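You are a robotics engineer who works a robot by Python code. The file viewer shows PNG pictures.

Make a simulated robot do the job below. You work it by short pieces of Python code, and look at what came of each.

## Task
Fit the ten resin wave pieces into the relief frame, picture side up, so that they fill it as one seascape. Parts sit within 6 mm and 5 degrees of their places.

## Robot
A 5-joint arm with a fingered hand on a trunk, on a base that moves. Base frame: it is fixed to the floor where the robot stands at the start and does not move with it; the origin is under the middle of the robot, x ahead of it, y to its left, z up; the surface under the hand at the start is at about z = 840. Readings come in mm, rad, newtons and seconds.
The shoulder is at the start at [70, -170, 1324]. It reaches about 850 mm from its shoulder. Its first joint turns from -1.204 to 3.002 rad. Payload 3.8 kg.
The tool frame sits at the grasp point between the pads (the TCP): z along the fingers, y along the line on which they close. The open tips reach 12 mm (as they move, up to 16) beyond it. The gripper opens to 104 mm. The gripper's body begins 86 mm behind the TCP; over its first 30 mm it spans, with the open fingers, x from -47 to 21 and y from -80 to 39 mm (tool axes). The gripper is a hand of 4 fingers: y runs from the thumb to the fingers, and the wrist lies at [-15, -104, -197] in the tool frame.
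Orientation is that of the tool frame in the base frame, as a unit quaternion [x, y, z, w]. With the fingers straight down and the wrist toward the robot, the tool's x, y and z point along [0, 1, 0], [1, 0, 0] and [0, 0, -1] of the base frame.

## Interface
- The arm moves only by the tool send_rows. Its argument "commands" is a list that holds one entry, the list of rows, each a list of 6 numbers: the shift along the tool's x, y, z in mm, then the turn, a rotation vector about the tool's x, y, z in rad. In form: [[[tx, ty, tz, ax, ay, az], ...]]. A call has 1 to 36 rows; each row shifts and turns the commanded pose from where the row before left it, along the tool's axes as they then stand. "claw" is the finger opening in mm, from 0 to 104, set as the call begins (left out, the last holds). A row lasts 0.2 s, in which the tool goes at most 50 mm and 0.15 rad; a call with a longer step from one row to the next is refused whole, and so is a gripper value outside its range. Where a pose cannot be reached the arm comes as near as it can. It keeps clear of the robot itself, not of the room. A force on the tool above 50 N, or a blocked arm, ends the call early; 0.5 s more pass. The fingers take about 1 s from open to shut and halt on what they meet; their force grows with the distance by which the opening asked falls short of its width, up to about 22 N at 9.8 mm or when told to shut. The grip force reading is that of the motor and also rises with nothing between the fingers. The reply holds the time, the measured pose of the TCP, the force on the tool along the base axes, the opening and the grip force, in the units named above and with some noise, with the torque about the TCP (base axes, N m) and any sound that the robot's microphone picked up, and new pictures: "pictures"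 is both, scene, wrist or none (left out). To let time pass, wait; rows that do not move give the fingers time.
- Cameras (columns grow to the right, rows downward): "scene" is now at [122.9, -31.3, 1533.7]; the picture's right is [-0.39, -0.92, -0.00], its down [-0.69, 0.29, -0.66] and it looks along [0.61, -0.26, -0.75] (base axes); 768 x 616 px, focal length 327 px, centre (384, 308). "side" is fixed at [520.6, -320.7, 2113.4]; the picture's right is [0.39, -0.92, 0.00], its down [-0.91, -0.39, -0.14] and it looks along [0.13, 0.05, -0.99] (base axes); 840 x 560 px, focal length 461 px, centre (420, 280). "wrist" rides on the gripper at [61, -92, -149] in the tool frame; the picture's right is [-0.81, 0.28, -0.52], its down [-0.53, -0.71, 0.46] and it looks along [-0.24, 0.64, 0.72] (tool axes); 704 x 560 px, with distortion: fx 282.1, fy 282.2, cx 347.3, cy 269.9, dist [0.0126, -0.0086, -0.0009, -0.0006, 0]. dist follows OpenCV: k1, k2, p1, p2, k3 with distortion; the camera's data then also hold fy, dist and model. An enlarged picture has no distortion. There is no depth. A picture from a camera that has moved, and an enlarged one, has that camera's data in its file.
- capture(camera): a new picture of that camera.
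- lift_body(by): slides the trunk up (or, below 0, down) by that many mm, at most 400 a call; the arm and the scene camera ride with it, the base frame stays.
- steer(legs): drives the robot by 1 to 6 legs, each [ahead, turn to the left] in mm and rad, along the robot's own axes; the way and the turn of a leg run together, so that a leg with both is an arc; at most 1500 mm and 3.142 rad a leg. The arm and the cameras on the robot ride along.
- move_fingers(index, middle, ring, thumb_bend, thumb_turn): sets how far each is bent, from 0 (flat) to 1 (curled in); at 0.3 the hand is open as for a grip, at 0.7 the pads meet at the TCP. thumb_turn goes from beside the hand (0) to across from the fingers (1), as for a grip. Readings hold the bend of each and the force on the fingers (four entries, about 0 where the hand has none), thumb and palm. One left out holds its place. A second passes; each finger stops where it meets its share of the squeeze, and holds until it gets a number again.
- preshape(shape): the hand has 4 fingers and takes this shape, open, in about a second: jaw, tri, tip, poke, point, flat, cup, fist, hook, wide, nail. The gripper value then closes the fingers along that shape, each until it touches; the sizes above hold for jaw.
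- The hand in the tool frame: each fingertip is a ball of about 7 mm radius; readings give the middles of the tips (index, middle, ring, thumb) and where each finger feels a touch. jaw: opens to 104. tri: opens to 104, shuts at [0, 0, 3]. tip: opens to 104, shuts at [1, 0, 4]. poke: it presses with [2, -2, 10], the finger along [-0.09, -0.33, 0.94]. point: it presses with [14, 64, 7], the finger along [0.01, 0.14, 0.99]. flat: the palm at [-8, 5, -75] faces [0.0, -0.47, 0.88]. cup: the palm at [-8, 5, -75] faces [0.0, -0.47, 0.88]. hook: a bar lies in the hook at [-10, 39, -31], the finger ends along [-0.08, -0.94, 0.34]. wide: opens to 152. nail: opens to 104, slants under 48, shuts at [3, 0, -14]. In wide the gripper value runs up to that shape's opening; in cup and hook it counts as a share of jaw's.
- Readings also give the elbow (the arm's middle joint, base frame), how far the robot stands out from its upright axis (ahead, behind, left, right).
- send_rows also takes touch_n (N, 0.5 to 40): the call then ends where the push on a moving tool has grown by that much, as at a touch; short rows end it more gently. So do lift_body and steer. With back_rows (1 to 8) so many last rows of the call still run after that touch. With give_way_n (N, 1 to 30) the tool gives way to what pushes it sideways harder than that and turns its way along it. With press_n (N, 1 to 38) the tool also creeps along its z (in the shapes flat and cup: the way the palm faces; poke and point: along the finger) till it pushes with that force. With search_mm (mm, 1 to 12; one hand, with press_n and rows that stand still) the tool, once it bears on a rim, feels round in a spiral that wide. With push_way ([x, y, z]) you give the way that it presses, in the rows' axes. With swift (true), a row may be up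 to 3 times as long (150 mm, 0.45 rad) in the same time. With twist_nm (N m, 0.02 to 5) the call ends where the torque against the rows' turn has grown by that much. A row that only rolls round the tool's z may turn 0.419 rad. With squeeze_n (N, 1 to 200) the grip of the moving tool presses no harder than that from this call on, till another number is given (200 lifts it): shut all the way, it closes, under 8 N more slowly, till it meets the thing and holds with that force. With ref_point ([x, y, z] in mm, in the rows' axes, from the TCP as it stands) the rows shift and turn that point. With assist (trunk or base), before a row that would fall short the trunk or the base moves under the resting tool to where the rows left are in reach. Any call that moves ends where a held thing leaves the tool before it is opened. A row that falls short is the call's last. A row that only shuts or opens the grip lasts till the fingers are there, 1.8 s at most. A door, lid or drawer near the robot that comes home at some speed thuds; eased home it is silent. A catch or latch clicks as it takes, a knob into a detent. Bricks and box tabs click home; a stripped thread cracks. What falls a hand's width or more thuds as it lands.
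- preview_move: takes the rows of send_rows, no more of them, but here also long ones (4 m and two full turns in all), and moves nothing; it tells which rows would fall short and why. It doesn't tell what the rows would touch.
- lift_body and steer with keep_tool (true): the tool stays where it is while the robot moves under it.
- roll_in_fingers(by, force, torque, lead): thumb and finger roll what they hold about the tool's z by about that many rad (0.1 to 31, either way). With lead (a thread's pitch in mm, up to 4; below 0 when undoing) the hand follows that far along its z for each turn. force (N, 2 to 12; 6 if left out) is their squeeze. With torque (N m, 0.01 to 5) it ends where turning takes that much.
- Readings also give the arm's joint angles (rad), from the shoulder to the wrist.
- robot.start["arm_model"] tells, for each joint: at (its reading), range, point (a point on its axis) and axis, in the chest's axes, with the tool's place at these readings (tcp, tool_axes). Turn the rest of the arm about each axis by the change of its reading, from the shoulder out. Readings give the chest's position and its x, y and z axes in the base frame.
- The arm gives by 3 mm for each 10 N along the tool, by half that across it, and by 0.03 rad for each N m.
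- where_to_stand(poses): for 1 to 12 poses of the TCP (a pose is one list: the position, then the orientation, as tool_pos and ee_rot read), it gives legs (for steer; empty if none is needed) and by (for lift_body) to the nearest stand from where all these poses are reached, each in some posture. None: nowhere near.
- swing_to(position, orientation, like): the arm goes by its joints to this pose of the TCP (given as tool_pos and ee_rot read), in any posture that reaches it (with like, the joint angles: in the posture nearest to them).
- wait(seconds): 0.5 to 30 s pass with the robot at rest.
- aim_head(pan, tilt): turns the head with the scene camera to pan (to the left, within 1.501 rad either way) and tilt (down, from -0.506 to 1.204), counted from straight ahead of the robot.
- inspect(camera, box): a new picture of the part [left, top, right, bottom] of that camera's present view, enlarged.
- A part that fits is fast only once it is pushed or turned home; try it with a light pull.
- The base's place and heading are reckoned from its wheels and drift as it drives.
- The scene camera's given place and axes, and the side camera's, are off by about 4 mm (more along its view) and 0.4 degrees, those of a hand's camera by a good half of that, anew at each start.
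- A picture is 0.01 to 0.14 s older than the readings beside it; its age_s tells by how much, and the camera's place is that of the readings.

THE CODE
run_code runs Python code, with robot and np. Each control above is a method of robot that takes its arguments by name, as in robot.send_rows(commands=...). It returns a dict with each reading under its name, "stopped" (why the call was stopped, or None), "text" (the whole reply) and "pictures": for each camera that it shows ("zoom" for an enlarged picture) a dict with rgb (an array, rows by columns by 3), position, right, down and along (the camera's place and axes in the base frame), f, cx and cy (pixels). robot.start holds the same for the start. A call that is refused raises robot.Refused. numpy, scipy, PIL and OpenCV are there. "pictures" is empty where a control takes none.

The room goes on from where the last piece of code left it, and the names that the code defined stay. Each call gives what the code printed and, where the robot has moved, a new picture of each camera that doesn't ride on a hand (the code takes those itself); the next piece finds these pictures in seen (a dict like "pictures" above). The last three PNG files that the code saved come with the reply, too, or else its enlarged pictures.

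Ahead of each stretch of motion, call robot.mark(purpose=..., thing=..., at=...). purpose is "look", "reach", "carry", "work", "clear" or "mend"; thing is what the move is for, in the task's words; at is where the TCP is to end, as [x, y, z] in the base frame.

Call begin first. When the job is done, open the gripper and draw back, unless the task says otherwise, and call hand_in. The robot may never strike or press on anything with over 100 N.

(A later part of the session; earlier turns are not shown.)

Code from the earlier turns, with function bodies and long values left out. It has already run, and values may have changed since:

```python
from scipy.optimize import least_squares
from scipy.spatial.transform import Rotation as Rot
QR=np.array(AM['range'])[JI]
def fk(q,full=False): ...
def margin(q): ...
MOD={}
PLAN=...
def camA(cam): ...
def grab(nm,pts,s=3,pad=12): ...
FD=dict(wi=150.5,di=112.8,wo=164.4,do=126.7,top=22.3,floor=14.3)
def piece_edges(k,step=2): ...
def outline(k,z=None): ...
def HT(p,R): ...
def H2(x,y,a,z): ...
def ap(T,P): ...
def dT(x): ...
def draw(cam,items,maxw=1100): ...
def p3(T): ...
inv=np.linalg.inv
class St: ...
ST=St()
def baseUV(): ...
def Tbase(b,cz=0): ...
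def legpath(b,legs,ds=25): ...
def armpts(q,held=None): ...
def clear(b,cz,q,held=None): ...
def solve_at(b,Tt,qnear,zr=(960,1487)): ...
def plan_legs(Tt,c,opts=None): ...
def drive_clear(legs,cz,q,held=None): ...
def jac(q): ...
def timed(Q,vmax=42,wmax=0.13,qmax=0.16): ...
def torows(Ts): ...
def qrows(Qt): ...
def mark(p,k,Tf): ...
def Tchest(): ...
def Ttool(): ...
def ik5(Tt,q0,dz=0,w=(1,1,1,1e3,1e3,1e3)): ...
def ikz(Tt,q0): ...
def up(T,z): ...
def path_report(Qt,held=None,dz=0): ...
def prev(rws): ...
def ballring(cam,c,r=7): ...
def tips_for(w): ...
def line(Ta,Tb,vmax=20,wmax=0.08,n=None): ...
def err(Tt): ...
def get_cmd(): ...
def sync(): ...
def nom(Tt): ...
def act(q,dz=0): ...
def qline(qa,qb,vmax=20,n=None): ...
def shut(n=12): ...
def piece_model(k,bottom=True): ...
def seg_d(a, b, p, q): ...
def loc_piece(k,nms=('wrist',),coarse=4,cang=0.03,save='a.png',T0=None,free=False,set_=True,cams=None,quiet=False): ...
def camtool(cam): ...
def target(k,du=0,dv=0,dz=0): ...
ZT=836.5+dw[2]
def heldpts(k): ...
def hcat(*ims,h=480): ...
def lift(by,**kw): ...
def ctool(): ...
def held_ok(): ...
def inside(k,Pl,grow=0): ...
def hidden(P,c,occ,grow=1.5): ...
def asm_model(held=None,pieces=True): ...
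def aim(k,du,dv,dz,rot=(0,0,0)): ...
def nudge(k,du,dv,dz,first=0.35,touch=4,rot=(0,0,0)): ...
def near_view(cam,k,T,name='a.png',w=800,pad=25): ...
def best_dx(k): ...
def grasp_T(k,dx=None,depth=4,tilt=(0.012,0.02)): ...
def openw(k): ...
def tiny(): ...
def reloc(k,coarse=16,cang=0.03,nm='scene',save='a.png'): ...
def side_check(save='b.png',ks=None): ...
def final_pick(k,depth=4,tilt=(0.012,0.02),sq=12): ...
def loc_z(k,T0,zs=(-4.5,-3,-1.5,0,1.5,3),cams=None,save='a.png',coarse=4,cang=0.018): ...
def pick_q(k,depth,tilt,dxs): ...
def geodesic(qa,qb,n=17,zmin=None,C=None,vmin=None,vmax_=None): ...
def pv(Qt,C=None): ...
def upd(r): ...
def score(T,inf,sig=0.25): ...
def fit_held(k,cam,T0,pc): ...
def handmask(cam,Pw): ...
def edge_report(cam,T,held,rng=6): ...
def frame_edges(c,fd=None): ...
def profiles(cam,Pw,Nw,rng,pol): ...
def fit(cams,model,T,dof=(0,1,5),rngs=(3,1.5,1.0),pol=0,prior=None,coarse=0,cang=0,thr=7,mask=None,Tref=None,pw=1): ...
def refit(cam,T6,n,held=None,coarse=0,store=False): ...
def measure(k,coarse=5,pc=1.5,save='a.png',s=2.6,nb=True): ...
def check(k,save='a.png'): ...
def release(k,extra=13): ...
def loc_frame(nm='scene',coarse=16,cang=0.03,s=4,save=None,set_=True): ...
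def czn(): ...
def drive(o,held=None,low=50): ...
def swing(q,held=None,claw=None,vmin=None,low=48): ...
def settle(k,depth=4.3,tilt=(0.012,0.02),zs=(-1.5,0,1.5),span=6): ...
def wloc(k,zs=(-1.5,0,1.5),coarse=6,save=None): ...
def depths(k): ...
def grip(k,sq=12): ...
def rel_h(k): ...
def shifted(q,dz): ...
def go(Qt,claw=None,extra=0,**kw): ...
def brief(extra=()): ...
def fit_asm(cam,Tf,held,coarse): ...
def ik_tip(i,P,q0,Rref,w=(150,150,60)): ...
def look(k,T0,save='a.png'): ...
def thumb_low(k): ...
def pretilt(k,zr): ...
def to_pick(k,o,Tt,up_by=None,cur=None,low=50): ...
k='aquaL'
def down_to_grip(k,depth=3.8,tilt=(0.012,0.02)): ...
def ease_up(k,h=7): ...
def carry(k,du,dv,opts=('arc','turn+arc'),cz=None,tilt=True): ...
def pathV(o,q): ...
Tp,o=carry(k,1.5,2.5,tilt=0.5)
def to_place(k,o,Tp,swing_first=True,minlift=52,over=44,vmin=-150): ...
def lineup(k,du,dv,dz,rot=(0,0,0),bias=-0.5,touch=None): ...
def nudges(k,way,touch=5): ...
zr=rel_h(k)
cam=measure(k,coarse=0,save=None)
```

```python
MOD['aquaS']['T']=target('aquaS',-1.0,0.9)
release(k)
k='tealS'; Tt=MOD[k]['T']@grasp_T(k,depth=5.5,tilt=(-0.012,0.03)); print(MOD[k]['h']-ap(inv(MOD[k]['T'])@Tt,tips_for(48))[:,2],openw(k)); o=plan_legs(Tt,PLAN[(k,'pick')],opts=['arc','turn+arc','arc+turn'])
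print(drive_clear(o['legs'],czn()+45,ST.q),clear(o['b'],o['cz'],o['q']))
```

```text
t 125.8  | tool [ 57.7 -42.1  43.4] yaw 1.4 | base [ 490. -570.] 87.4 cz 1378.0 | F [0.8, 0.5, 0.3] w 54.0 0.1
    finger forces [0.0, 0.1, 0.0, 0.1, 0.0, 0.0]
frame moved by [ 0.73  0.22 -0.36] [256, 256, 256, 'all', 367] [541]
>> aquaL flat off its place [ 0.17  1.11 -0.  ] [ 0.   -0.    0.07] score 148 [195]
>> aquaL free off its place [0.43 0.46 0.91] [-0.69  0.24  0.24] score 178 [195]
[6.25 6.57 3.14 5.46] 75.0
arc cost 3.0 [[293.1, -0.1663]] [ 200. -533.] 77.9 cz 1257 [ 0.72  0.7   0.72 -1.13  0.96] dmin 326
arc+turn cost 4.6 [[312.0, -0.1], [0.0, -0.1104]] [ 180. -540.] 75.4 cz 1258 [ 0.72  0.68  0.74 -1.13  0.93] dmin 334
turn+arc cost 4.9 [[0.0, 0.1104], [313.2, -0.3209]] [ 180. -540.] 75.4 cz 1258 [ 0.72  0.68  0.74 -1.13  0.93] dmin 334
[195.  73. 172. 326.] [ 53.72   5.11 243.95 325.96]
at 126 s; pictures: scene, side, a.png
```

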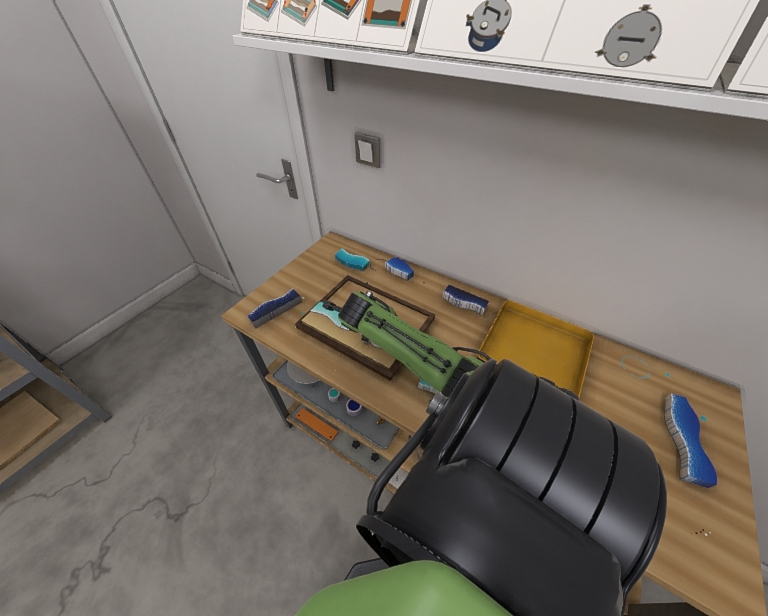

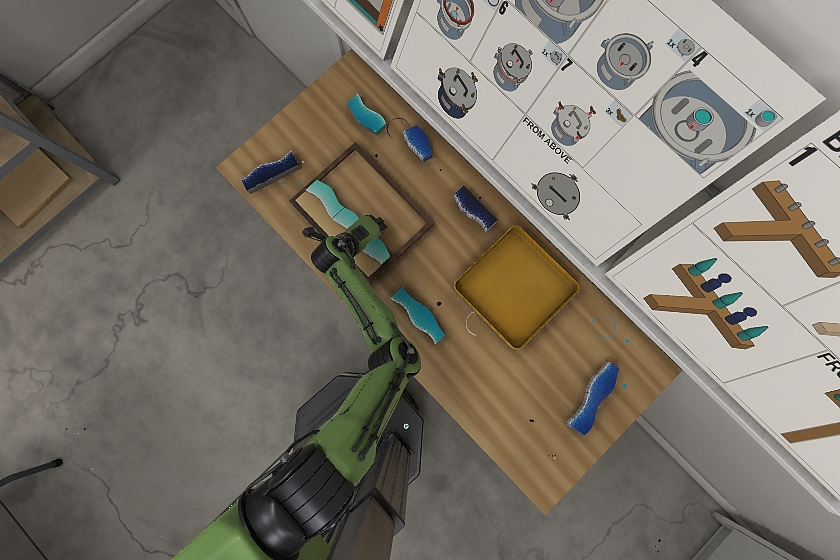

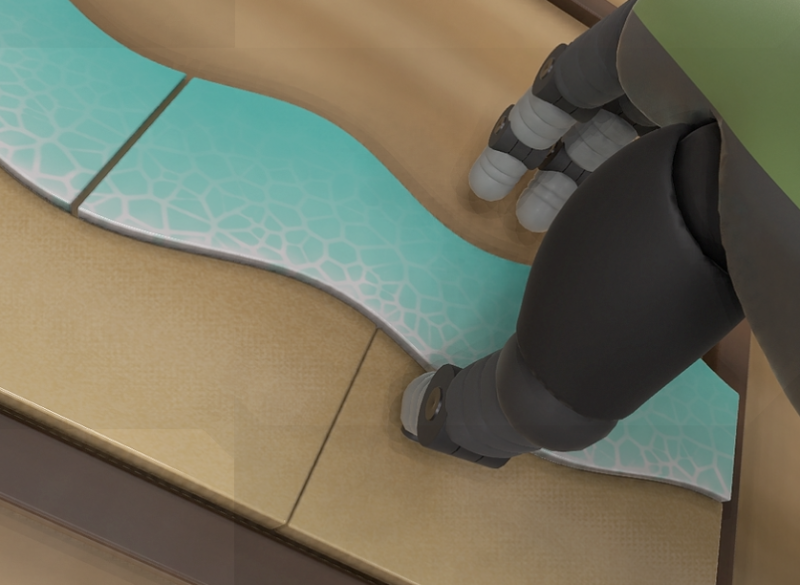

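```python
def best_stands(Tt,hs,q0,dmin=328,czr=(1000,1420),top=2):
    out=[]
    for h in hs:
        for cz_ in np.arange(czr[0],czr[1],25):
            for Vb in (-206-dmin,-206-dmin-25,-206-dmin-50):
                def rs(x):
                    T=inv(Tbase([x[5],Vb,np.radians(h)],cz_))@Tt; p,R=fk(x[:5]); return np.r_[p-T[:3,3],Rot.from_matrix(R.T@T[:3,:3]).as_rotvec()*300]
                so=least_squares(rs,np.r_[q0,Tt[0,3]+300],x_scale=[1,1,1,1,1,300],max_nfev=25)
                if so.cost<.01: out.append((round(min(margin(so.x[:5]),so.x[2]-.35),2),h,round(so.x[5]),Vb,cz_,so.x[:5].round(2)))
    out.sort(key=lambda t:-t[0]); return out[:top]
for tl_ in ((0,0),(-0.02,0.05),(0,0.05)):
    G=grasp_T(k,depth=4.5,tilt=tl_); print(tl_,MOD[k]['h']-ap(G,tips_for(48))[:,2])
    for pt in (0,0.07):
        Tp=target(k,0,1,11)@dT(np.r_[0,0,0,0,pt,0])@G; print('   ',pt,best_stands(Tp,(65,75,85),np.array([-.95,2.37,1.03,1.5,.75]),czr=(1050,1160)))
tiny()
```

```text
(0, 0) [6.2 6.  2.1 4.5]
    0 [(np.float64(0.2), 75, 429, -559, np.int64(1050), array([-0.95,  2.36,  0.89,  1.66,  0.74])), (np.float64(0.19), 75, 435, -534, np.int64(1075), array([-0.93,  2.37,  1.04,  1.52,  0.76]))]
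    0.07 [(np.float64(0.24), 85, 509, -534, np.int64(1050), array([-0.92,  2.24,  0.84,  1.62,  0.79])), (np.float64(0.23), 75, 433, -559, np.int64(1050), array([-0.91,  2.33,  0.94,  1.6 ,  0.71]))]
(-0.02, 0.05) [4.62 5.28 2.16 4.43]
    0 [(np.float64(0.19), 75, 428, -534, np.int64(1075), array([-0.96,  2.38,  1.  ,  1.58,  0.77])), (np.float64(0.17), 75, 432, -534, np.int64(1050), array([-0.93,  2.39,  0.98,  1.63,  0.8 ]))]
    0.07 [(np.float64(0.22), 75, 432, -534, np.int64(1075), array([-0.92,  2.35,  1.05,  1.52,  0.74])), (np.float64(0.21), 75, 425, -559, np.int64(1050), array([-0.94,  2.34,  0.91,  1.66,  0.73]))]
(0, 0.05) [5.92 6.58 3.47 4.5 ]
    0 [(np.float64(0.17), 75, 433, -534, np.int64(1075), array([-0.97,  2.39,  1.  ,  1.56,  0.78])), (np.float64(0.16), 75, 437, -534, np.int64(1050), array([-0.93,  2.41,  0.97,  1.62,  0.81]))]
    0.07 [(np.float64(0.21), 75, 431, -559, np.int64(1050), array([-0.94,  2.35,  0.91,  1.64,  0.73])), (np.float64(0.2), 75, 438, -534, np.int64(1075), array([-0.92,  2.36,  1.05,  1.5 ,  0.75]))]
at 126 s; pictures: a.png
```

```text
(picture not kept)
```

```python
def out_and_over(q,claw,h=32,held=None,vmin=None):
    sync(); qa,e=ik5(up(act(ST.qc),h),ST.qc,w=(1,1,1,40,40,40))
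    Qg=geodesic(qa,q,15 if np.abs(q-qa).max()>.6 else 8,zmin=min(fk(qa)[0][2]+12,fk(q)[0][2]),C=Tchest(),vmin=vmin); Qt=timed(np.vstack([np.linspace(ST.qc,qa,3)[:-1],Qg]))
    b=baseUV(); cl=np.array([clear(b,czn(),x,held) for x in Qt]); print('  rows',len(Qt)-1,'wall',cl[:,0].min().round(),'shelf',cl[:,2].min().round(),'low',cl[:7,1].round(),cl[4:,1].min().round(),[(act(x)[:2,3]-Ttool()[:2,3]).round().tolist() for x in Qt[1:4]])
    assert cl[:,0].min()>30 and cl[:,2].min()>25 and cl[5:,1].min()>50
    go(Qt,claw=claw); assert not ST.r['stopped']
TL=(-0.015,0.045); Tt=MOD[k]['T']@grasp_T(k,depth=4.5,tilt=TL); o=plan_legs(Tt,PLAN[(k,'pick')],opts=['arc'])
mark('reach',k,Tt); out_and_over(o['q'],openw(k))
drive(o); n=loc_frame(); assert n>80
sync(); q,dz=ikz(nom(Tt),ST.qc); print(q,dz); err(up(Tt,Ttool()[2,3]-Tt[2,3]))
down_to_grip(k,4.5,TL); d=depths(k); assert 3.3<d[3]<6
grip(k)
```

```text
arc cost 3.0 [[289.7, -0.1696]] [ 203. -533.] 77.7 cz 1257 [ 0.72  0.69  0.73 -1.13  0.97] dmin 326
  rows 9 wall 164.0 shelf 155.0 low [ 29.  40.  62.  77.  86.  95. 106.] 86.0 [[-1.0, 1.0], [-0.0, -1.0], [-22.0, 20.0]]
t 128.2  | tool [-37.3  86.4 144.4] yaw 10.8 | base [ 490. -570.] 87.4 cz 1378.0 | F [-0.4, 0.2, -0.7] w 77.0 0.0
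  drive: wall,low,shelf,table [ 53. 127. 123. 326.]
t 130.3  | tool [-204.7  203.2  144.5] yaw 0.7 | base [ 197. -533.] 77.5 cz 1379.0 | F [-0.6, 0.8, 0.3] w 77.0 0.0
scene frame moved by [ 1.41 -2.69] 0.05 deg inl 179 [421]
[ 0.7   0.69  0.72 -1.1   0.98] -108.66863804539942
   error to aim (U,V,z) [-0.96  1.77  0.  ] deg [ 0.15 -0.1  -0.49]
   tealS [(98, [1.1, -3.2, -7.5]), (98, [1.1, -3.1, -7.4]), (97, [1.1, -3.1, -7.4])] [144]
  off the grasp (tool x,y) [-0.18 -1.37] [-0.16 -0.11  0.12]
t 132.4  | tool [-205.2  204.3   23. ] yaw 1.1 | base [ 201. -531.] 77.8 cz 1249.0 | F [0.4, -0.4, 0.8] w 77.0 0.1
   tealS [(101, [-0.8, 1.1, 6.3])] [114]
  tip depths [10.42 10.99  7.8   9.98]
t 133.1  | tool [-208.1  204.5   19.3] yaw 0.8 | base [ 196. -532.] 77.5 cz 1249.0 | F [-1.1, 0.6, 0.2] w 77.0 0.1
   tealS [(103, [0.5, 0.8, -1.1])] [114]
  tip depths [6.73 7.26 4.04 6.22]
Traceback (most recent call last):
  File "code89", line 12, in <module>
    down_to_grip(k,4.5,TL); d=depths(k); assert 3.3<d[3]<6
                                                ^^^^^^^^^^
AssertionError
at 133 s; pictures: scene, side, 804_zoom.png, 805_zoom.png, 806_zoom.png
```

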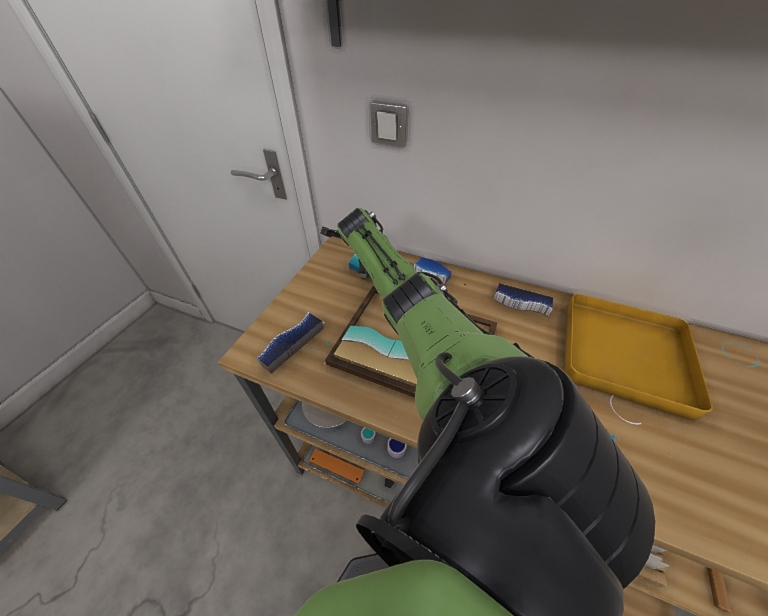

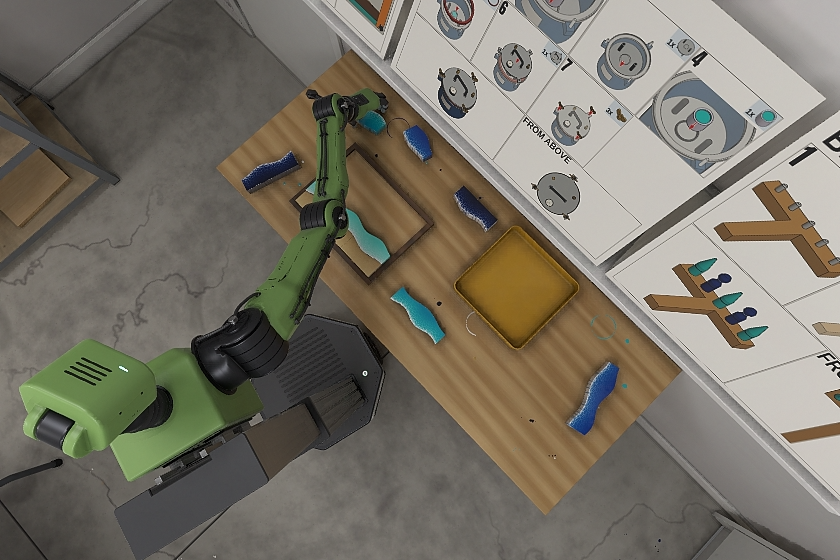

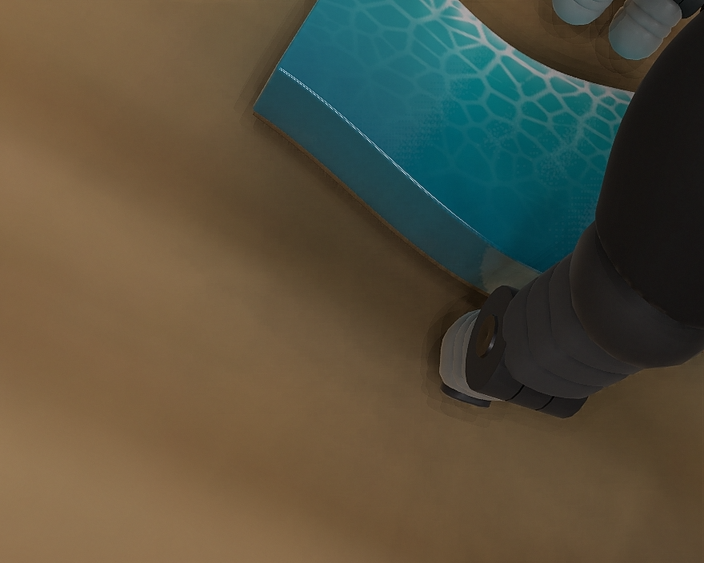

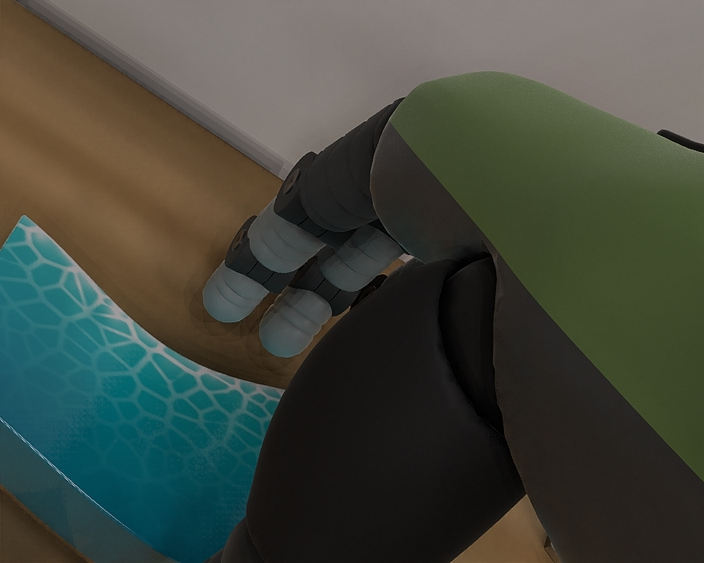

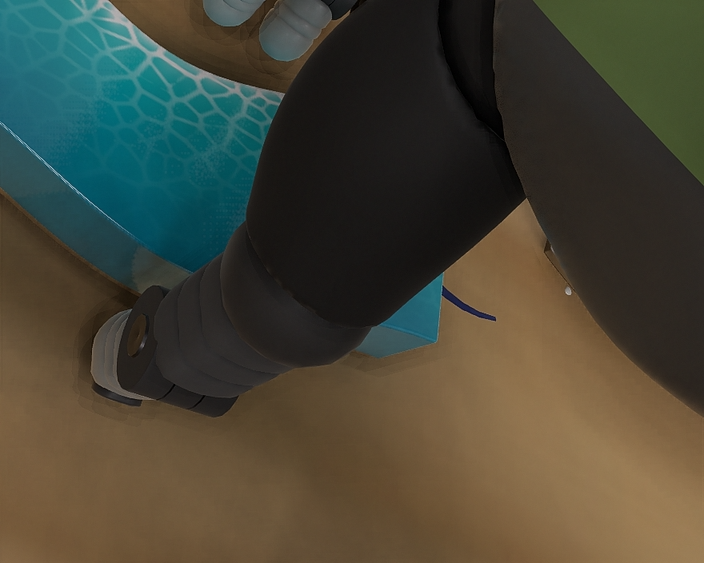

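```python
names=['upd','brief','mark','sync','go','qline','geodesic','timed','ik5','ikz','act','nom','up','Ttool','Tchest','czn','baseUV','lift','plan_legs','drive','drive_clear','clear','pathV','swing','out_and_over','to_pick','grasp_T','openw','down_to_grip','wloc','depths','grip','ease_up','held_ok','heldpts','rel_h','pretilt','carry','to_place','aim','lineup','nudge','nudges','release','ik_tip','loc_frame','measure','check','look','side_check','near_view','target','grab','fit','tiny']
print(k, ST.TF, ZT, Ttool(), depths(k))
tiny()
```

```text
upd (r)
brief (extra=())
mark (p, k, Tf)
sync ()
go (Qt, claw=None, extra=0, **kw)
qline (qa, qb, vmax=20, n=None)
geodesic (qa, qb, n=17, zmin=None, C=None, vmin=None, vmax_=None)
timed (Q, vmax=42, wmax=0.13, qmax=0.16)
ik5 (Tt, q0, dz=0, w=(1, 1, 1, 1000.0, 1000.0, 1000.0))
ikz (Tt, q0)
act (q, dz=0)
nom (Tt)
up (T, z)
Ttool ()
Tchest ()
czn ()
baseUV ()
lift (by, **kw)
plan_legs (Tt, c, opts=None)
drive (o, held=None, low=50)
drive_clear (legs, cz, q, held=None)
clear (b, cz, q, held=None)
pathV (o, q)
swing (q, held=None, claw=None, vmin=None, low=48)
out_and_over (q, claw, h=32, held=None, vmin=None)
to_pick (k, o, Tt, up_by=None, cur=None, low=50)
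grasp_T (k, dx=None, depth=4, tilt=(0.012, 0.02))
openw (k)
down_to_grip (k, depth=3.8, tilt=(0.012, 0.02))
wloc (k, zs=(-1.5, 0, 1.5), coarse=6, save=None)
depths (k)
ease_up (k, h=7)
held_ok ()
heldpts (k)
rel_h (k)
pretilt (k, zr)
carry (k, du, dv, opts=('arc', 'turn+arc'), cz=None, tilt=True)
to_place (k, o, Tp, swing_first=True, minlift=52, over=44, vmin=-150)
aim (k, du, dv, dz, rot=(0, 0, 0))
lineup (k, du, dv, dz, rot=(0, 0, 0), bias=-0.5, touch=None)
nudge (k, du, dv, dz, first=0.35, touch=4, rot=(0, 0, 0))
nudges (k, way, touch=5)
release (k, extra=13)
ik_tip (i, P, q0, Rref, w=(150, 150, 60))
loc_frame (nm='scene', coarse=16, cang=0.03, s=4, save=None, set_=True)
measure (k, coarse=5, pc=1.5, save='a.png', s=2.6, nb=True)
check (k, save='a.png')
look (k, T0, save='a.png')
side_check (save='b.png', ks=None)
near_view (cam, k, T, name='a.png', w=800, pad=25)
target (k, du=0, dv=0, dz=0)
grab (nm, pts, s=3, pad=12)
fit (cams, model, T, dof=(0, 1, 5), rngs=(3, 1.5, 1.0), pol=0, prior=None, coarse=0, cang=0, thr=7, mask=None, Tref=None, pw=1)
tiny ()
tealS [[ -0.44   0.9    0.   794.38]
 [ -0.9   -0.44   0.   -50.2 ]
 [  0.     0.     1.   838.98]
 [  0.     0.     0.     1.  ]] 839.8 [[  -1.     -0.01   -0.04 -207.61]
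 [  -0.02    1.      0.01  205.35]
 [   0.04    0.02   -1.     20.44]
 [   0.      0.      0.      1.  ]] [6.73 7.26 4.04 6.22]
at 133 s; pictures: a.png
```

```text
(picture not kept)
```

```python
tiny()
```

```text
at 133 s; pictures: a.png
```

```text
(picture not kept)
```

```python
tiny()
```

```text
at 133 s; pictures: a.png
```

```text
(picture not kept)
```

```python
tiny()
```

```text
at 133 s; pictures: a.png
```

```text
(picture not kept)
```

```python
ST.TF[2,3]=ZT
wloc(k,zs=(0,),coarse=3,save='a.png'); print(ST.TF[2,3],depths(k), inv(MOD[k]['T'])@Ttool(), grasp_T(k,depth=4.5,tilt=(-0.015,0.045)))
```

```text
   tealS [(102, [-0.0, -0.0, -0.9])] [113]
838.9206738124205 [6.67 7.21 3.98 6.17] [[ 1.   -0.01  0.04  2.64]
 [-0.01 -1.   -0.02 -0.22]
 [ 0.04  0.02 -1.   20.49]
 [ 0.    0.    0.    1.  ]] [[ 1.   -0.    0.04  0.  ]
 [ 0.   -1.   -0.01  0.83]
 [ 0.04  0.01 -1.   22.19]
 [ 0.    0.    0.    1.  ]]
at 133 s; pictures: a.png
```

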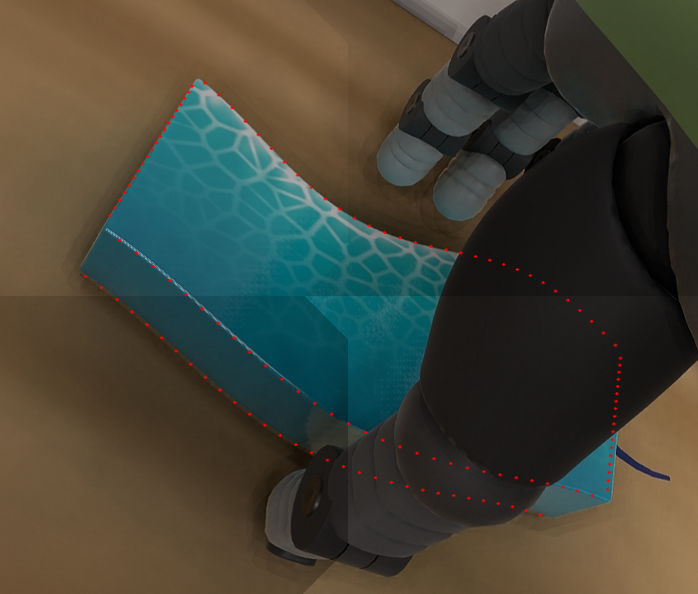

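```python
TL=(-0.015,0.045)
Tt=MOD[k]['T']@grasp_T(k,depth=4.5,tilt=TL); mark('reach',k,Tt)
sync(); q,e=ik5(nom(Tt),ST.qc,w=(1,1,1,100,100,100)); print(e[:3],np.degrees(e[3:]))
go(qline(ST.qc,q,vmax=8)); wloc(k,zs=(0,),coarse=3); print(depths(k), (inv(MOD[k]['T'])@Ttool())[:3,3])
d=depths(k); assert 3.3<d[3]<5.8
grip(k)
```

```text
[-0.27  0.09 -0.08] [ 0.34 -0.5  -0.34]
t 133.9  | tool [-206.1  204.6   22.8] yaw 0.7 | base [ 197. -531.] 77.6 cz 1249.0 | F [-0.2, 0.0, -0.3] w 77.0 0.0
   tealS [(104, [0.8, -0.2, 0.6])] [116]
[4.81 5.21 1.85 4.57] [ 0.41  0.76 22.25]
t 136.0  | tool [-205.4  204.6   22.4] yaw 0.8 | base [ 199. -531.] 77.6 cz 1249.0 | F [0.3, 0.3, 0.7] w 43.2 10.5
    fingertips [[5.9, 19.1, 5.2], [-11.0, 25.9, 4.0], [-28.3, 32.1, 1.5], [0.2, -39.4, 3.1]]
    finger forces [1.8, 0.0, 0.1, 0.0, 1.6, 0.0]
  pushed by [-0.3   3.17] -2.0
tealS in hand moved by [ 0.17  0.05 -0.78] [ 0.86 -0.29 -0.17] score [92] of [96]
  touch in piece [[6.8, -16.5, 18.8], None, None, [1.2, 29.6, 19.1]] h 23.5
at 136 s; pictures: scene, side, a.png
```

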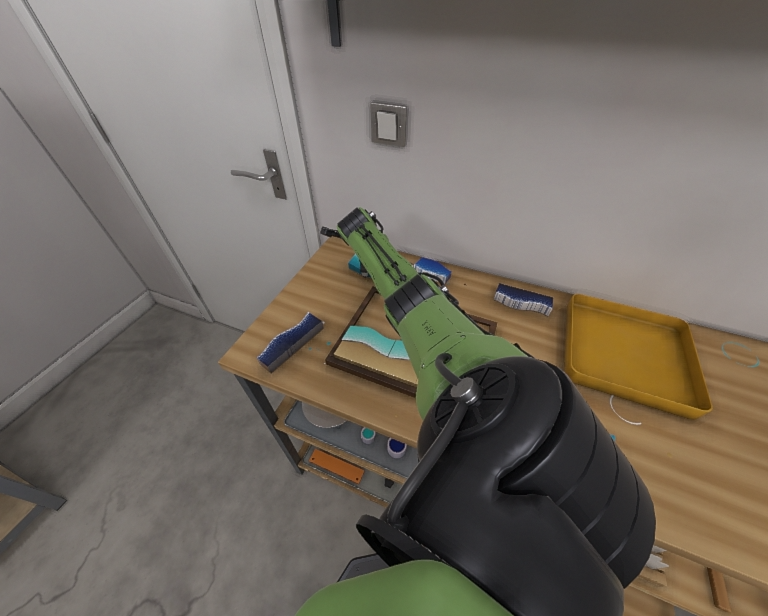

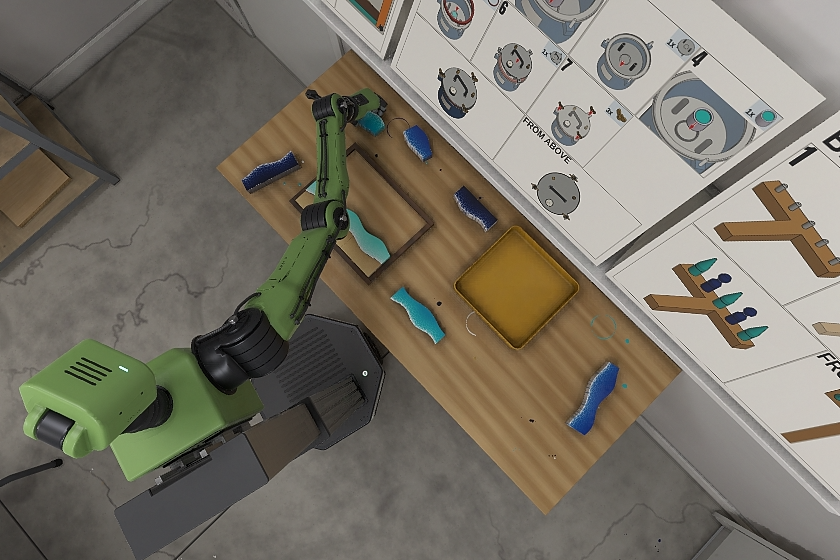

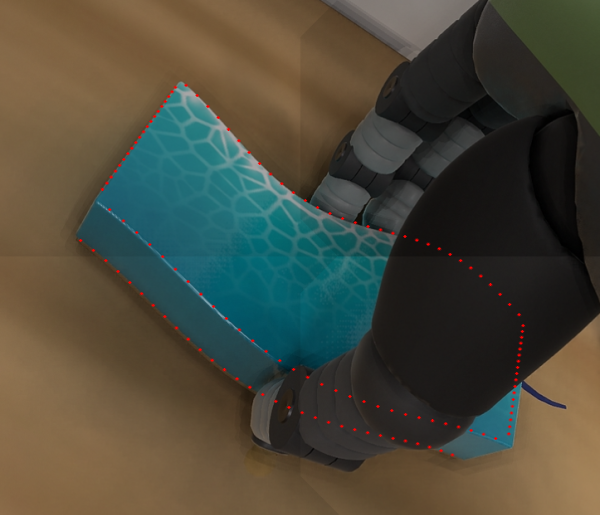

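```python
Tp0=target(k,0,2,11)@inv(ST.G); mark('carry',k,Tp0)
ok=ease_up(k); print(ok, ST.r['finger forces'], ST.r['touch'], thumb_low(k), rel_h(k)); tiny()
```

```text
t 137.4  | tool [-207.2  204.4   29.3] yaw 0.9 | base [ 199. -531.] 77.6 cz 1249.0 | F [-0.4, 0.2, -1.3] w 39.4 11.9
   [6.9, 3.6, 0.9, 0.0, 11.9, 0.0] [[6.6, 19.9, 3.5], [-10.9, 24.3, 3.4], [-28.2, 28.7, 0.0], [1.0, -35.9, 2.7]]
tealS in hand moved by [0.11 1.43 2.71] [ 1.31 -0.96 -1.3 ] score [98, 92, 92] of [100]
True [6.9, 3.6, 0.9, 0.0, 11.9, 0.0] [[6.1, 14.7, 4.8], [-11.7, 18.6, 4.1], [-28.5, 22.8, 1.0], [1.6, -32.2, 3.4]] 9.303184040282591 11.596815959717409
at 137 s; pictures: scene, side, a.png
```

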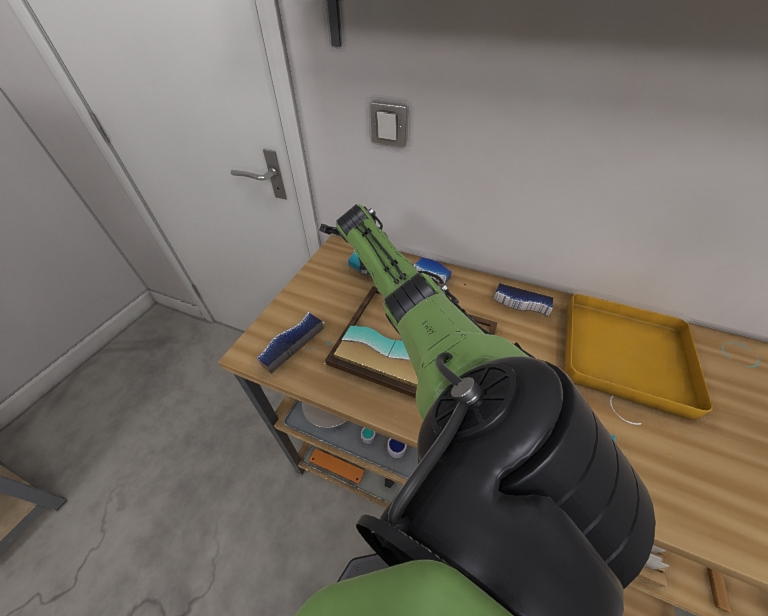

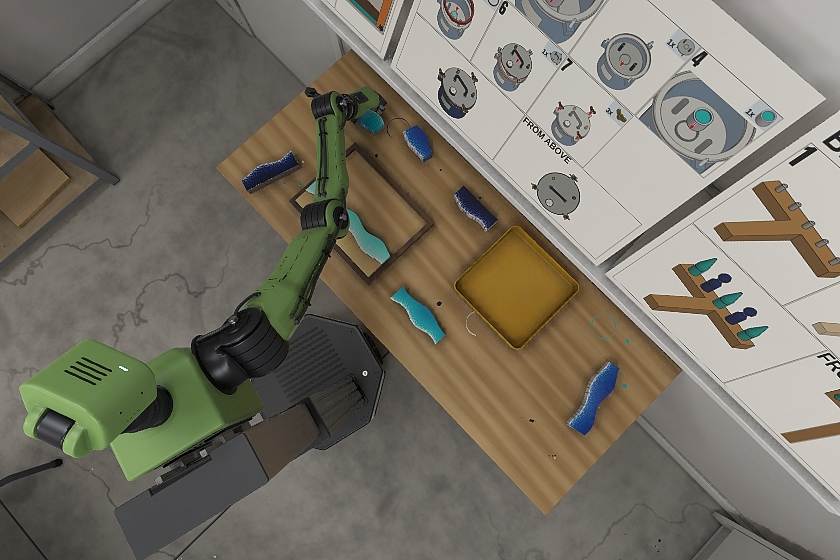

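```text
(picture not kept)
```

```python
print(ST.G, ST.q, PLAN[(k,'place')])
zr=rel_h(k); Tp=target(k,-3,3,zr)@dT(np.r_[0,0,0,np.array(pretilt(k,zr))])@inv(ST.G); print(Tp, pretilt(k,zr))
for s in best_stands(Tp,(65,70,75,80,85),np.array([-0.93,2.36,1.04,1.5,0.75]),czr=(1000,1200),top=14): print(s)
print(QR); tiny()
```

```text
[[ 1.    0.06  0.01 -1.17]
 [ 0.06 -1.    0.06 -4.46]
 [ 0.01 -0.06 -1.   20.34]
 [ 0.    0.    0.    1.  ]] [ 0.72  0.7   0.77 -1.17  0.96] [ 385.24 -565.58    1.22 1089.06    7.94  110.    475.   -430.   -202.56    4.41    0.15   -1.      2.39    1.      1.55    0.66]
[[ 1.    0.06 -0.06 85.71]
 [ 0.06 -1.   -0.06 -0.66]
 [-0.07  0.05 -1.   46.32]
 [ 0.    0.    0.    1.  ]] (0, 0.08, 0)
(np.float64(0.27), 80, 465, -534, np.int64(1025), array([-0.87,  2.3 ,  0.91,  1.69,  0.74]))
(np.float64(0.26), 85, 495, -534, np.int64(1025), array([-0.9 ,  2.24,  0.79,  1.74,  0.76]))
(np.float64(0.25), 80, 466, -534, np.int64(1000), array([-0.83,  2.31,  0.88,  1.74,  0.77]))
(np.float64(0.25), 80, 462, -534, np.int64(1050), array([-0.9 ,  2.28,  0.94,  1.64,  0.71]))
(np.float64(0.24), 75, 424, -534, np.int64(1075), array([-0.91,  2.32,  1.07,  1.54,  0.66]))
(np.float64(0.23), 75, 420, -559, np.int64(1025), array([-0.89,  2.33,  0.89,  1.73,  0.67]))
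(np.float64(0.23), 75, 429, -534, np.int64(1050), array([-0.87,  2.34,  1.04,  1.59,  0.69]))
(np.float64(0.23), 75, 417, -559, np.int64(1050), array([-0.93,  2.32,  0.92,  1.67,  0.65]))
(np.float64(0.23), 80, 451, -559, np.int64(1025), array([-0.92,  2.27,  0.79,  1.77,  0.69]))
(np.float64(0.23), 85, 492, -534, np.int64(1050), array([-0.93,  2.22,  0.83,  1.69,  0.73]))
(np.float64(0.22), 75, 421, -559, np.int64(1000), array([-0.86,  2.34,  0.86,  1.78,  0.7 ]))
(np.float64(0.22), 80, 457, -534, np.int64(1075), array([-0.93,  2.27,  0.97,  1.58,  0.68]))
(np.float64(0.21), 70, 379, -559, np.int64(1075), array([-0.94,  2.36,  1.04,  1.59,  0.59]))
(np.float64(0.21), 75, 432, -534, np.int64(1025), array([-0.84,  2.35,  1.02,  1.64,  0.72]))
[[-1.15  2.97]
 [-0.4   2.57]
 [ 0.03  2.51]
 [-2.01  2.01]
 [-3.    3.  ]]
at 137 s; pictures: a.png
```

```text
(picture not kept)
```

```python
c=PLAN[(k,'place')]; c[:4]=[455,-545,np.radians(80),1040]; c[10]=0.25; c[11:16]=[-0.89,2.3,0.9,1.69,0.72]
Tp,o=carry(k,-3,3,opts=None)
sync()
for vm in (-135,):
    C=Tchest().copy(); C[2,3]+=52
    Qg=geodesic(ST.qc,o['q'],17,C=C,vmin=vm)
    b=baseUV()
    for x in Qg:
        T=C@HT(*fk(x)); print(x.round(2),T[:3,3].round(),T[:3,2].round(2),clear(b,czn()+52,x,heldpts(k)).round())
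    print(len(timed(Qg)))
tiny()
```

```text
turn+arc cost 5.3 [[0.0, 0.2477], [-236.2, -0.2634]] [ 433. -554.] 76.7 cz 1034 [-0.9   2.31  0.89  1.7   0.68] dmin 324
arc+arc cost 5.4 [[-72.9, 0.3231], [-186.1, -0.2906]] [ 457. -542.] 79.5 cz 1039 [-0.9   2.29  0.9   1.68  0.71] dmin 324
arc+turn cost 5.5 [[-259.3, 0.3465], [0.0, -0.314]] [ 457. -542.] 79.5 cz 1039 [-0.9   2.29  0.9   1.68  0.71] dmin 324
arc cost 7.6 [[-195.3, -0.0977]] [ 387. -582.] 72.0 cz 1030 [-0.94  2.34  0.84  1.77  0.61] dmin 324
  release height 11.6 tilt 4.6
[ 0.71  0.7   0.79 -1.19  0.97] [-207.  205.   81.] [-0.03  0.02 -1.  ] [ 53.  58. 201. 324.]
[ 0.55  0.68  1.09 -1.39  1.08] [-204.  157.   81.] [-0.02  0.02 -1.  ] [101.  59. 225. 324.]
[ 0.4   0.67  1.39 -1.57  1.18] [-190.  101.   81.] [-0.01  0.03 -1.  ] [157.  59. 226. 324.]
[ 0.23  0.66  1.68 -1.71  1.25] [-166.   43.   81.] [-0.01  0.04 -1.  ] [215.  59. 227. 324.]
[ 0.03  0.68  1.97 -1.75  1.29] [-132.  -11.   80.] [-0.02  0.07 -1.  ] [264.  59. 231. 324.]
[-0.23  0.77  2.21 -1.66  1.35] [-92. -54.  80.] [-0.06  0.11 -0.99] [302.  57. 238. 324.]
[-0.53  0.97  2.36 -1.41  1.43] [-64. -86.  80.] [-0.1   0.13 -0.99] [333.  56. 205. 324.]
[-0.74  1.28  2.37 -1.06  1.5 ] [ -68. -112.   81.] [-0.11  0.09 -0.99] [300.  56. 116. 324.]
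[-0.82  1.58  2.26 -0.68  1.52] [ -96. -122.   81.] [-0.09  0.05 -0.99] [272.  56.  44. 324.]
[-0.85  1.78  2.09 -0.3   1.48] [-120. -113.   82.] [-0.06  0.02 -1.  ] [268.  59.  25. 324.]
[-0.84  1.91  1.91  0.07  1.38] [-141.  -96.  100.] [-0.05  0.01 -1.  ] [273.  76.  30. 324.]
[-0.83  2.    1.73  0.4   1.27] [-155.  -76.  128.] [-0.05 -0.   -1.  ] [269. 104.  37. 324.]
[-0.82  2.07  1.57  0.71  1.14] [-161.  -55.  161.] [-0.06 -0.01 -1.  ] [232. 137.  45. 324.]
[-0.83  2.14  1.4   0.99  1.02] [-162.  -34.  197.] [-0.06 -0.02 -1.  ] [201. 172.  29. 324.]
[-0.84  2.2   1.24  1.25  0.91] [-161.  -15.  235.] [-0.06 -0.03 -1.  ] [176. 210.  10. 324.]
[-0.87  2.26  1.07  1.48  0.79] [-160.    3.  273.] [-0.06 -0.05 -1.  ] [156. 248.   4. 324.]
[-0.9   2.31  0.89  1.7   0.68] [-157.   17.  313.] [-0.06 -0.06 -1.  ] [141. 287.  -5. 324.]
36
at 137 s; pictures: scene, side, a.png
```

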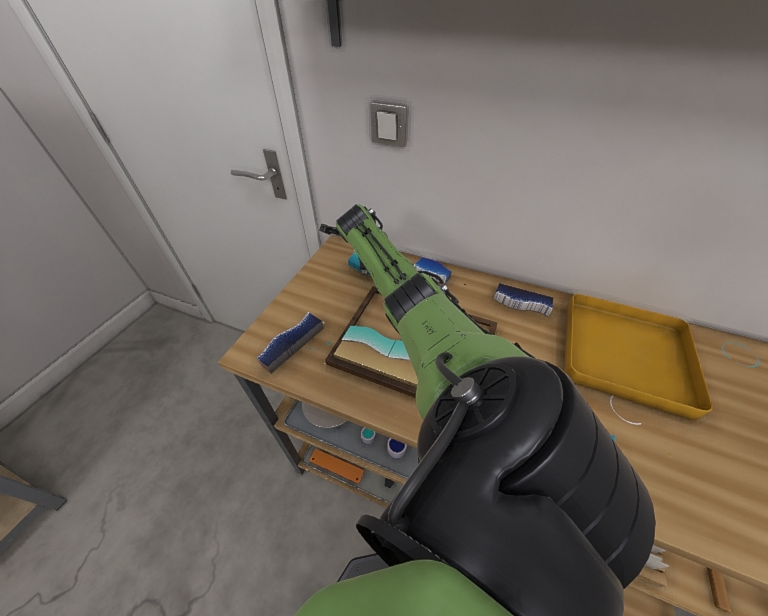

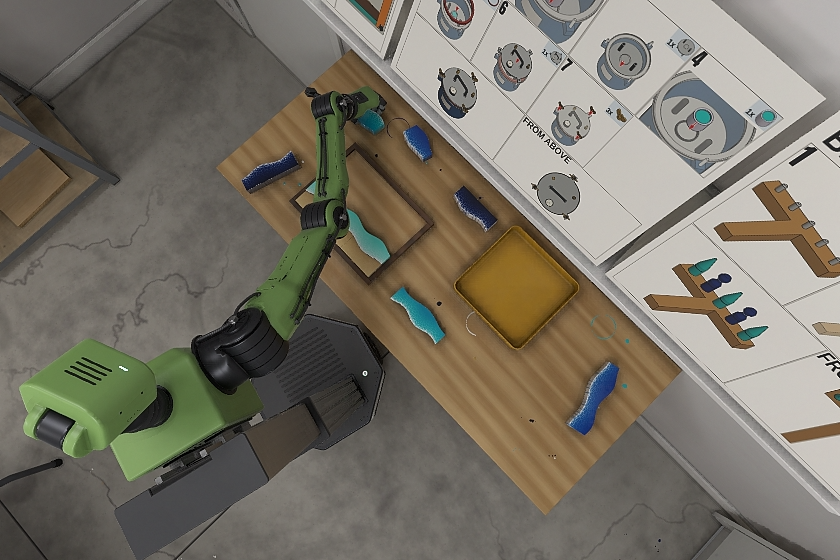

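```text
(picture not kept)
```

```python
o=plan_legs(Tp,c,opts=['turn+arc'])
sync(); qa,e=ik5(up(act(ST.qc),34),ST.qc,w=(.5,.5,1,200,200,200)); print(qa,e[:3],np.degrees(e[3:]))
Qg=geodesic(qa,o['q'],17,zmin=fk(qa)[0][2]+18,C=Tchest(),vmin=-130); Qt=timed(np.vstack([np.linspace(ST.qc,qa,3)[:-1],Qg]),wmax=0.135)
b=baseUV()
for x in Qt:
    T=act(x); print(x.round(2),T[:3,3].round(),T[:3,2].round(2),clear(b,czn(),x,heldpts(k)).round())
print(len(Qt)); tiny()
```

```text
turn+arc cost 5.3 [[0.0, 0.2477], [-236.2, -0.2634]] [ 433. -554.] 76.7 cz 1034 [-0.9   2.31  0.89  1.7   0.68] dmin 324
[ 0.74  0.72  0.86 -1.28  0.94] [-3.7   1.14 -0.17] [ 0.26 -0.43 -0.28]
[ 0.71  0.7   0.79 -1.19  0.97] [-207.  204.   29.] [-0.03  0.02 -1.  ] [ 53.   6. 253. 324.]
[ 0.71  0.71  0.83 -1.23  0.97] [-209.  202.   41.] [-0.03  0.02 -1.  ] [ 55.  18. 252. 324.]
[ 0.74  0.72  0.86 -1.29  0.94] [-211.  204.   64.] [-0.03  0.02 -1.  ] [ 53.  41. 243. 324.]
[ 0.69  0.71  1.02 -1.41  0.99] [-212.  182.   78.] [-0.02  0.02 -1.  ] [ 76.  55. 229. 324.]
[ 0.62  0.71  1.18 -1.54  1.04] [-210.  154.   84.] [-0.02  0.02 -1.  ] [103.  62. 222. 324.]
[ 0.55  0.69  1.33 -1.65  1.09] [-205.  122.   86.] [-0.01  0.02 -1.  ] [135.  63. 221. 324.]
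[ 0.48  0.68  1.49 -1.75  1.13] [-197.   90.   86.] [ 0.    0.02 -1.  ] [168.  63. 220. 324.]
[ 0.39  0.68  1.64 -1.82  1.16] [-185.   58.   84.] [ 0.01  0.03 -1.  ] [200.  61. 224. 324.]
[ 0.29  0.68  1.8  -1.85  1.19] [-170.   32.   81.] [-0.    0.06 -1.  ] [225.  59. 230. 324.]
[ 0.16  0.72  1.95 -1.82  1.23] [-155.   13.   80.] [-0.04  0.12 -0.99] [241.  57. 238. 324.]
[ 0.01  0.78  2.07 -1.72  1.27] [-141.    2.   79.] [-0.08  0.18 -0.98] [249.  53. 250. 324.]
[-0.12  0.86  2.15 -1.61  1.32] [-131.   -6.   79.] [-0.13  0.23 -0.97] [254.  51. 259. 324.]
[-0.23  0.95  2.21 -1.49  1.37] [-127.  -14.   79.] [-0.17  0.25 -0.95] [261.  50. 266. 324.]
[-0.34  1.04  2.24 -1.36  1.41] [-126.  -22.   79.] [-0.2   0.25 -0.95] [269.  50. 247. 324.]
[-0.43  1.15  2.25 -1.24  1.46] [-128.  -30.   80.] [-0.23  0.25 -0.94] [279.  50. 215. 324.]
[-0.5   1.26  2.25 -1.11  1.5 ] [-132.  -39.   79.] [-0.24  0.23 -0.94] [290.  50. 182. 324.]
[-0.57  1.36  2.24 -0.99  1.54] [-137.  -49.   77.] [-0.25  0.2  -0.95] [286.  48. 151. 324.]
[-0.63  1.47  2.22 -0.86  1.57] [-142.  -59.   75.] [-0.24  0.16 -0.96] [277.  46. 120. 324.]
[-0.67  1.58  2.19 -0.73  1.6 ] [-149.  -68.   73.] [-0.22  0.12 -0.97] [271.  45.  92. 324.]
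[-0.71  1.68  2.14 -0.59  1.63] [-157.  -75.   73.] [-0.2   0.09 -0.98] [268.  45.  66. 324.]
[-0.73  1.79  2.09 -0.44  1.65] [-166.  -79.   75.] [-0.17  0.06 -0.98] [269.  48.  41. 324.]
[-0.75  1.88  2.02 -0.28  1.65] [-175.  -80.   79.] [-0.14  0.04 -0.99] [272.  52.  29. 324.]
[-0.77  1.95  1.94 -0.13  1.64] [-181.  -78.   83.] [-0.1   0.03 -0.99] [277.  58.  34. 324.]
[-0.77  2.01  1.86  0.03  1.62] [-186.  -73.   90.] [-0.07  0.02 -1.  ] [282.  65.  39. 324.]
[-0.78  2.04  1.78  0.18  1.57] [-190.  -65.   99.] [-0.05  0.01 -1.  ] [285.  75.  42. 324.]
[-0.77  2.07  1.7   0.34  1.51] [-192.  -57.  111.] [-0.04  0.01 -1.  ] [267.  87.  45. 324.]
[-0.77  2.09  1.62  0.49  1.44] [-192.  -47.  125.] [-0.04  0.   -1.  ] [247. 100.  47. 324.]
[-0.76  2.1   1.54  0.65  1.36] [-190.  -38.  139.] [-0.05 -0.   -1.  ] [229. 115.  49. 324.]
[-0.76  2.12  1.46  0.8   1.27] [-186.  -29.  155.] [-0.05 -0.01 -1.  ] [211. 130.  51. 324.]
[-0.77  2.14  1.38  0.96  1.18] [-180.  -20.  171.] [-0.06 -0.01 -1.  ] [194. 146.  54. 324.]
[-0.78  2.17  1.29  1.11  1.09] [-174.  -12.  187.] [-0.06 -0.02 -1.  ] [180. 162.  54. 324.]
[-0.8   2.2   1.2   1.26  0.99] [-168.   -4.  205.] [-0.06 -0.03 -1.  ] [167. 179.  44. 324.]
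[-0.83  2.23  1.11  1.41  0.89] [-164.    3.  223.] [-0.06 -0.04 -1.  ] [157. 197.  34. 324.]
[-0.86  2.27  1.01  1.56  0.79] [-160.   10.  242.] [-0.06 -0.05 -1.  ] [148. 216.  24. 324.]
[-0.89  2.3   0.93  1.65  0.72] [-158.   15.  255.] [-0.06 -0.05 -1.  ] [143. 229.  18. 324.]
[-0.9   2.31  0.89  1.7   0.68] [-157.   17.  262.] [-0.06 -0.06 -1.  ] [141. 235.  15. 324.]
36
at 137 s; pictures: scene, side, a.png
```

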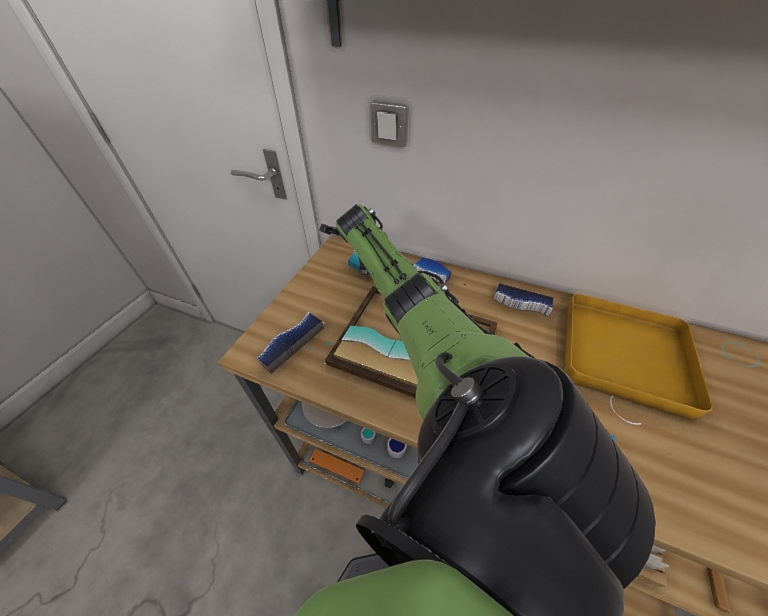

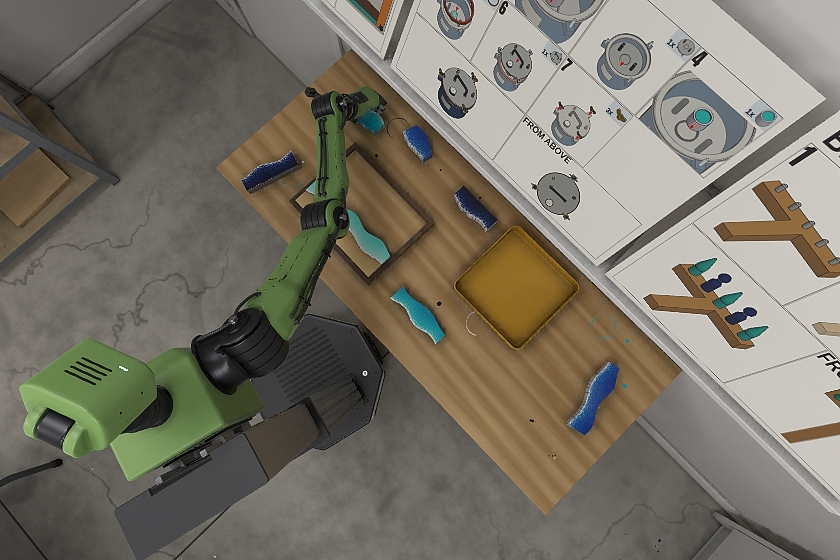

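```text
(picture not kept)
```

```python
mark('carry',k,Tp)
Qg=geodesic(qa,o['q'],17,zmin=fk(qa)[0][2]+28,C=Tchest(),vmin=-130); Qt=timed(np.vstack([np.linspace(ST.qc,qa,3)[:-1],Qg]),wmax=0.135)
cl=np.array([clear(b,czn(),x,heldpts(k)) for x in Qt]); print(len(Qt),cl[4:].min(0), min(act(x)[2,2]*-1 for x in Qt)); assert len(Qt)<=37 and cl[4:,1].min()>50 and cl[:,2].min()>10
go(Qt); print(ST.q,o['q'],ST.r['finger forces']); assert held_ok()
lift(o['cz']+46-czn()); assert held_ok()
drive(o,heldpts(k)); assert held_ok(); n=loc_frame(); print(n)
measure(k,pc=2.5)
```

```text
37 [100.93  59.79  14.9  323.98] 0.9480853071863112
  offset used -3 of [-7, -5, -3, -1.5, 0]
t 145.0  | tool [-155.6   17.7  262.4] yaw -175.9 | base [ 199. -531.] 77.6 cz 1249.0 | F [0.1, -0.9, -1.5] w 38.4 12.4
[-0.9   2.31  0.89  1.71  0.68] [-0.9   2.31  0.89  1.7   0.68] [6.8, 4.0, 0.7, 0.0, 11.9, 0.1]
t 147.5  | tool [-157.4   17.9   95.8] yaw -176.0 | base [ 199. -531.] 77.6 cz 1081.0 | F [0.7, 0.5, -1.5] w 38.7 12.0
  drive: wall,low,shelf,table [139.  67. 126. 324.]
t 150.7  | tool [96.6  2.4 94.3] yaw -177.3 | base [ 438. -563.] 76.1 cz 1082.0 | F [-0.2, 0.2, -1.0] w 38.8 12.1
scene frame moved by [0.95 2.27] -0.06 deg inl 234 [352]
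234
tealS in hand moved by [-1.5  -1.21 -0.67] [-2.51  1.97 -1.56] score [90, 84, 84] of [103]
frame moved by [2.1  0.03 2.16] [-0.06 -0.08  0.18] score [141, 95, 95, 'all', 201] of [453]
   aquaS off its place [-1.12  0.73] -0.33 deg score 141 of 149 | before [-1.   0.9]
   aquaL off its place [-0.21  0.82] -0.09 deg score 27 of 27 | before [0.17 1.11]
>> tealS to its place: U 3.42 V 2.31 z 56.72 deg [-2.7   6.53 -2.32]
at 151 s; pictures: scene, side, a.png
```

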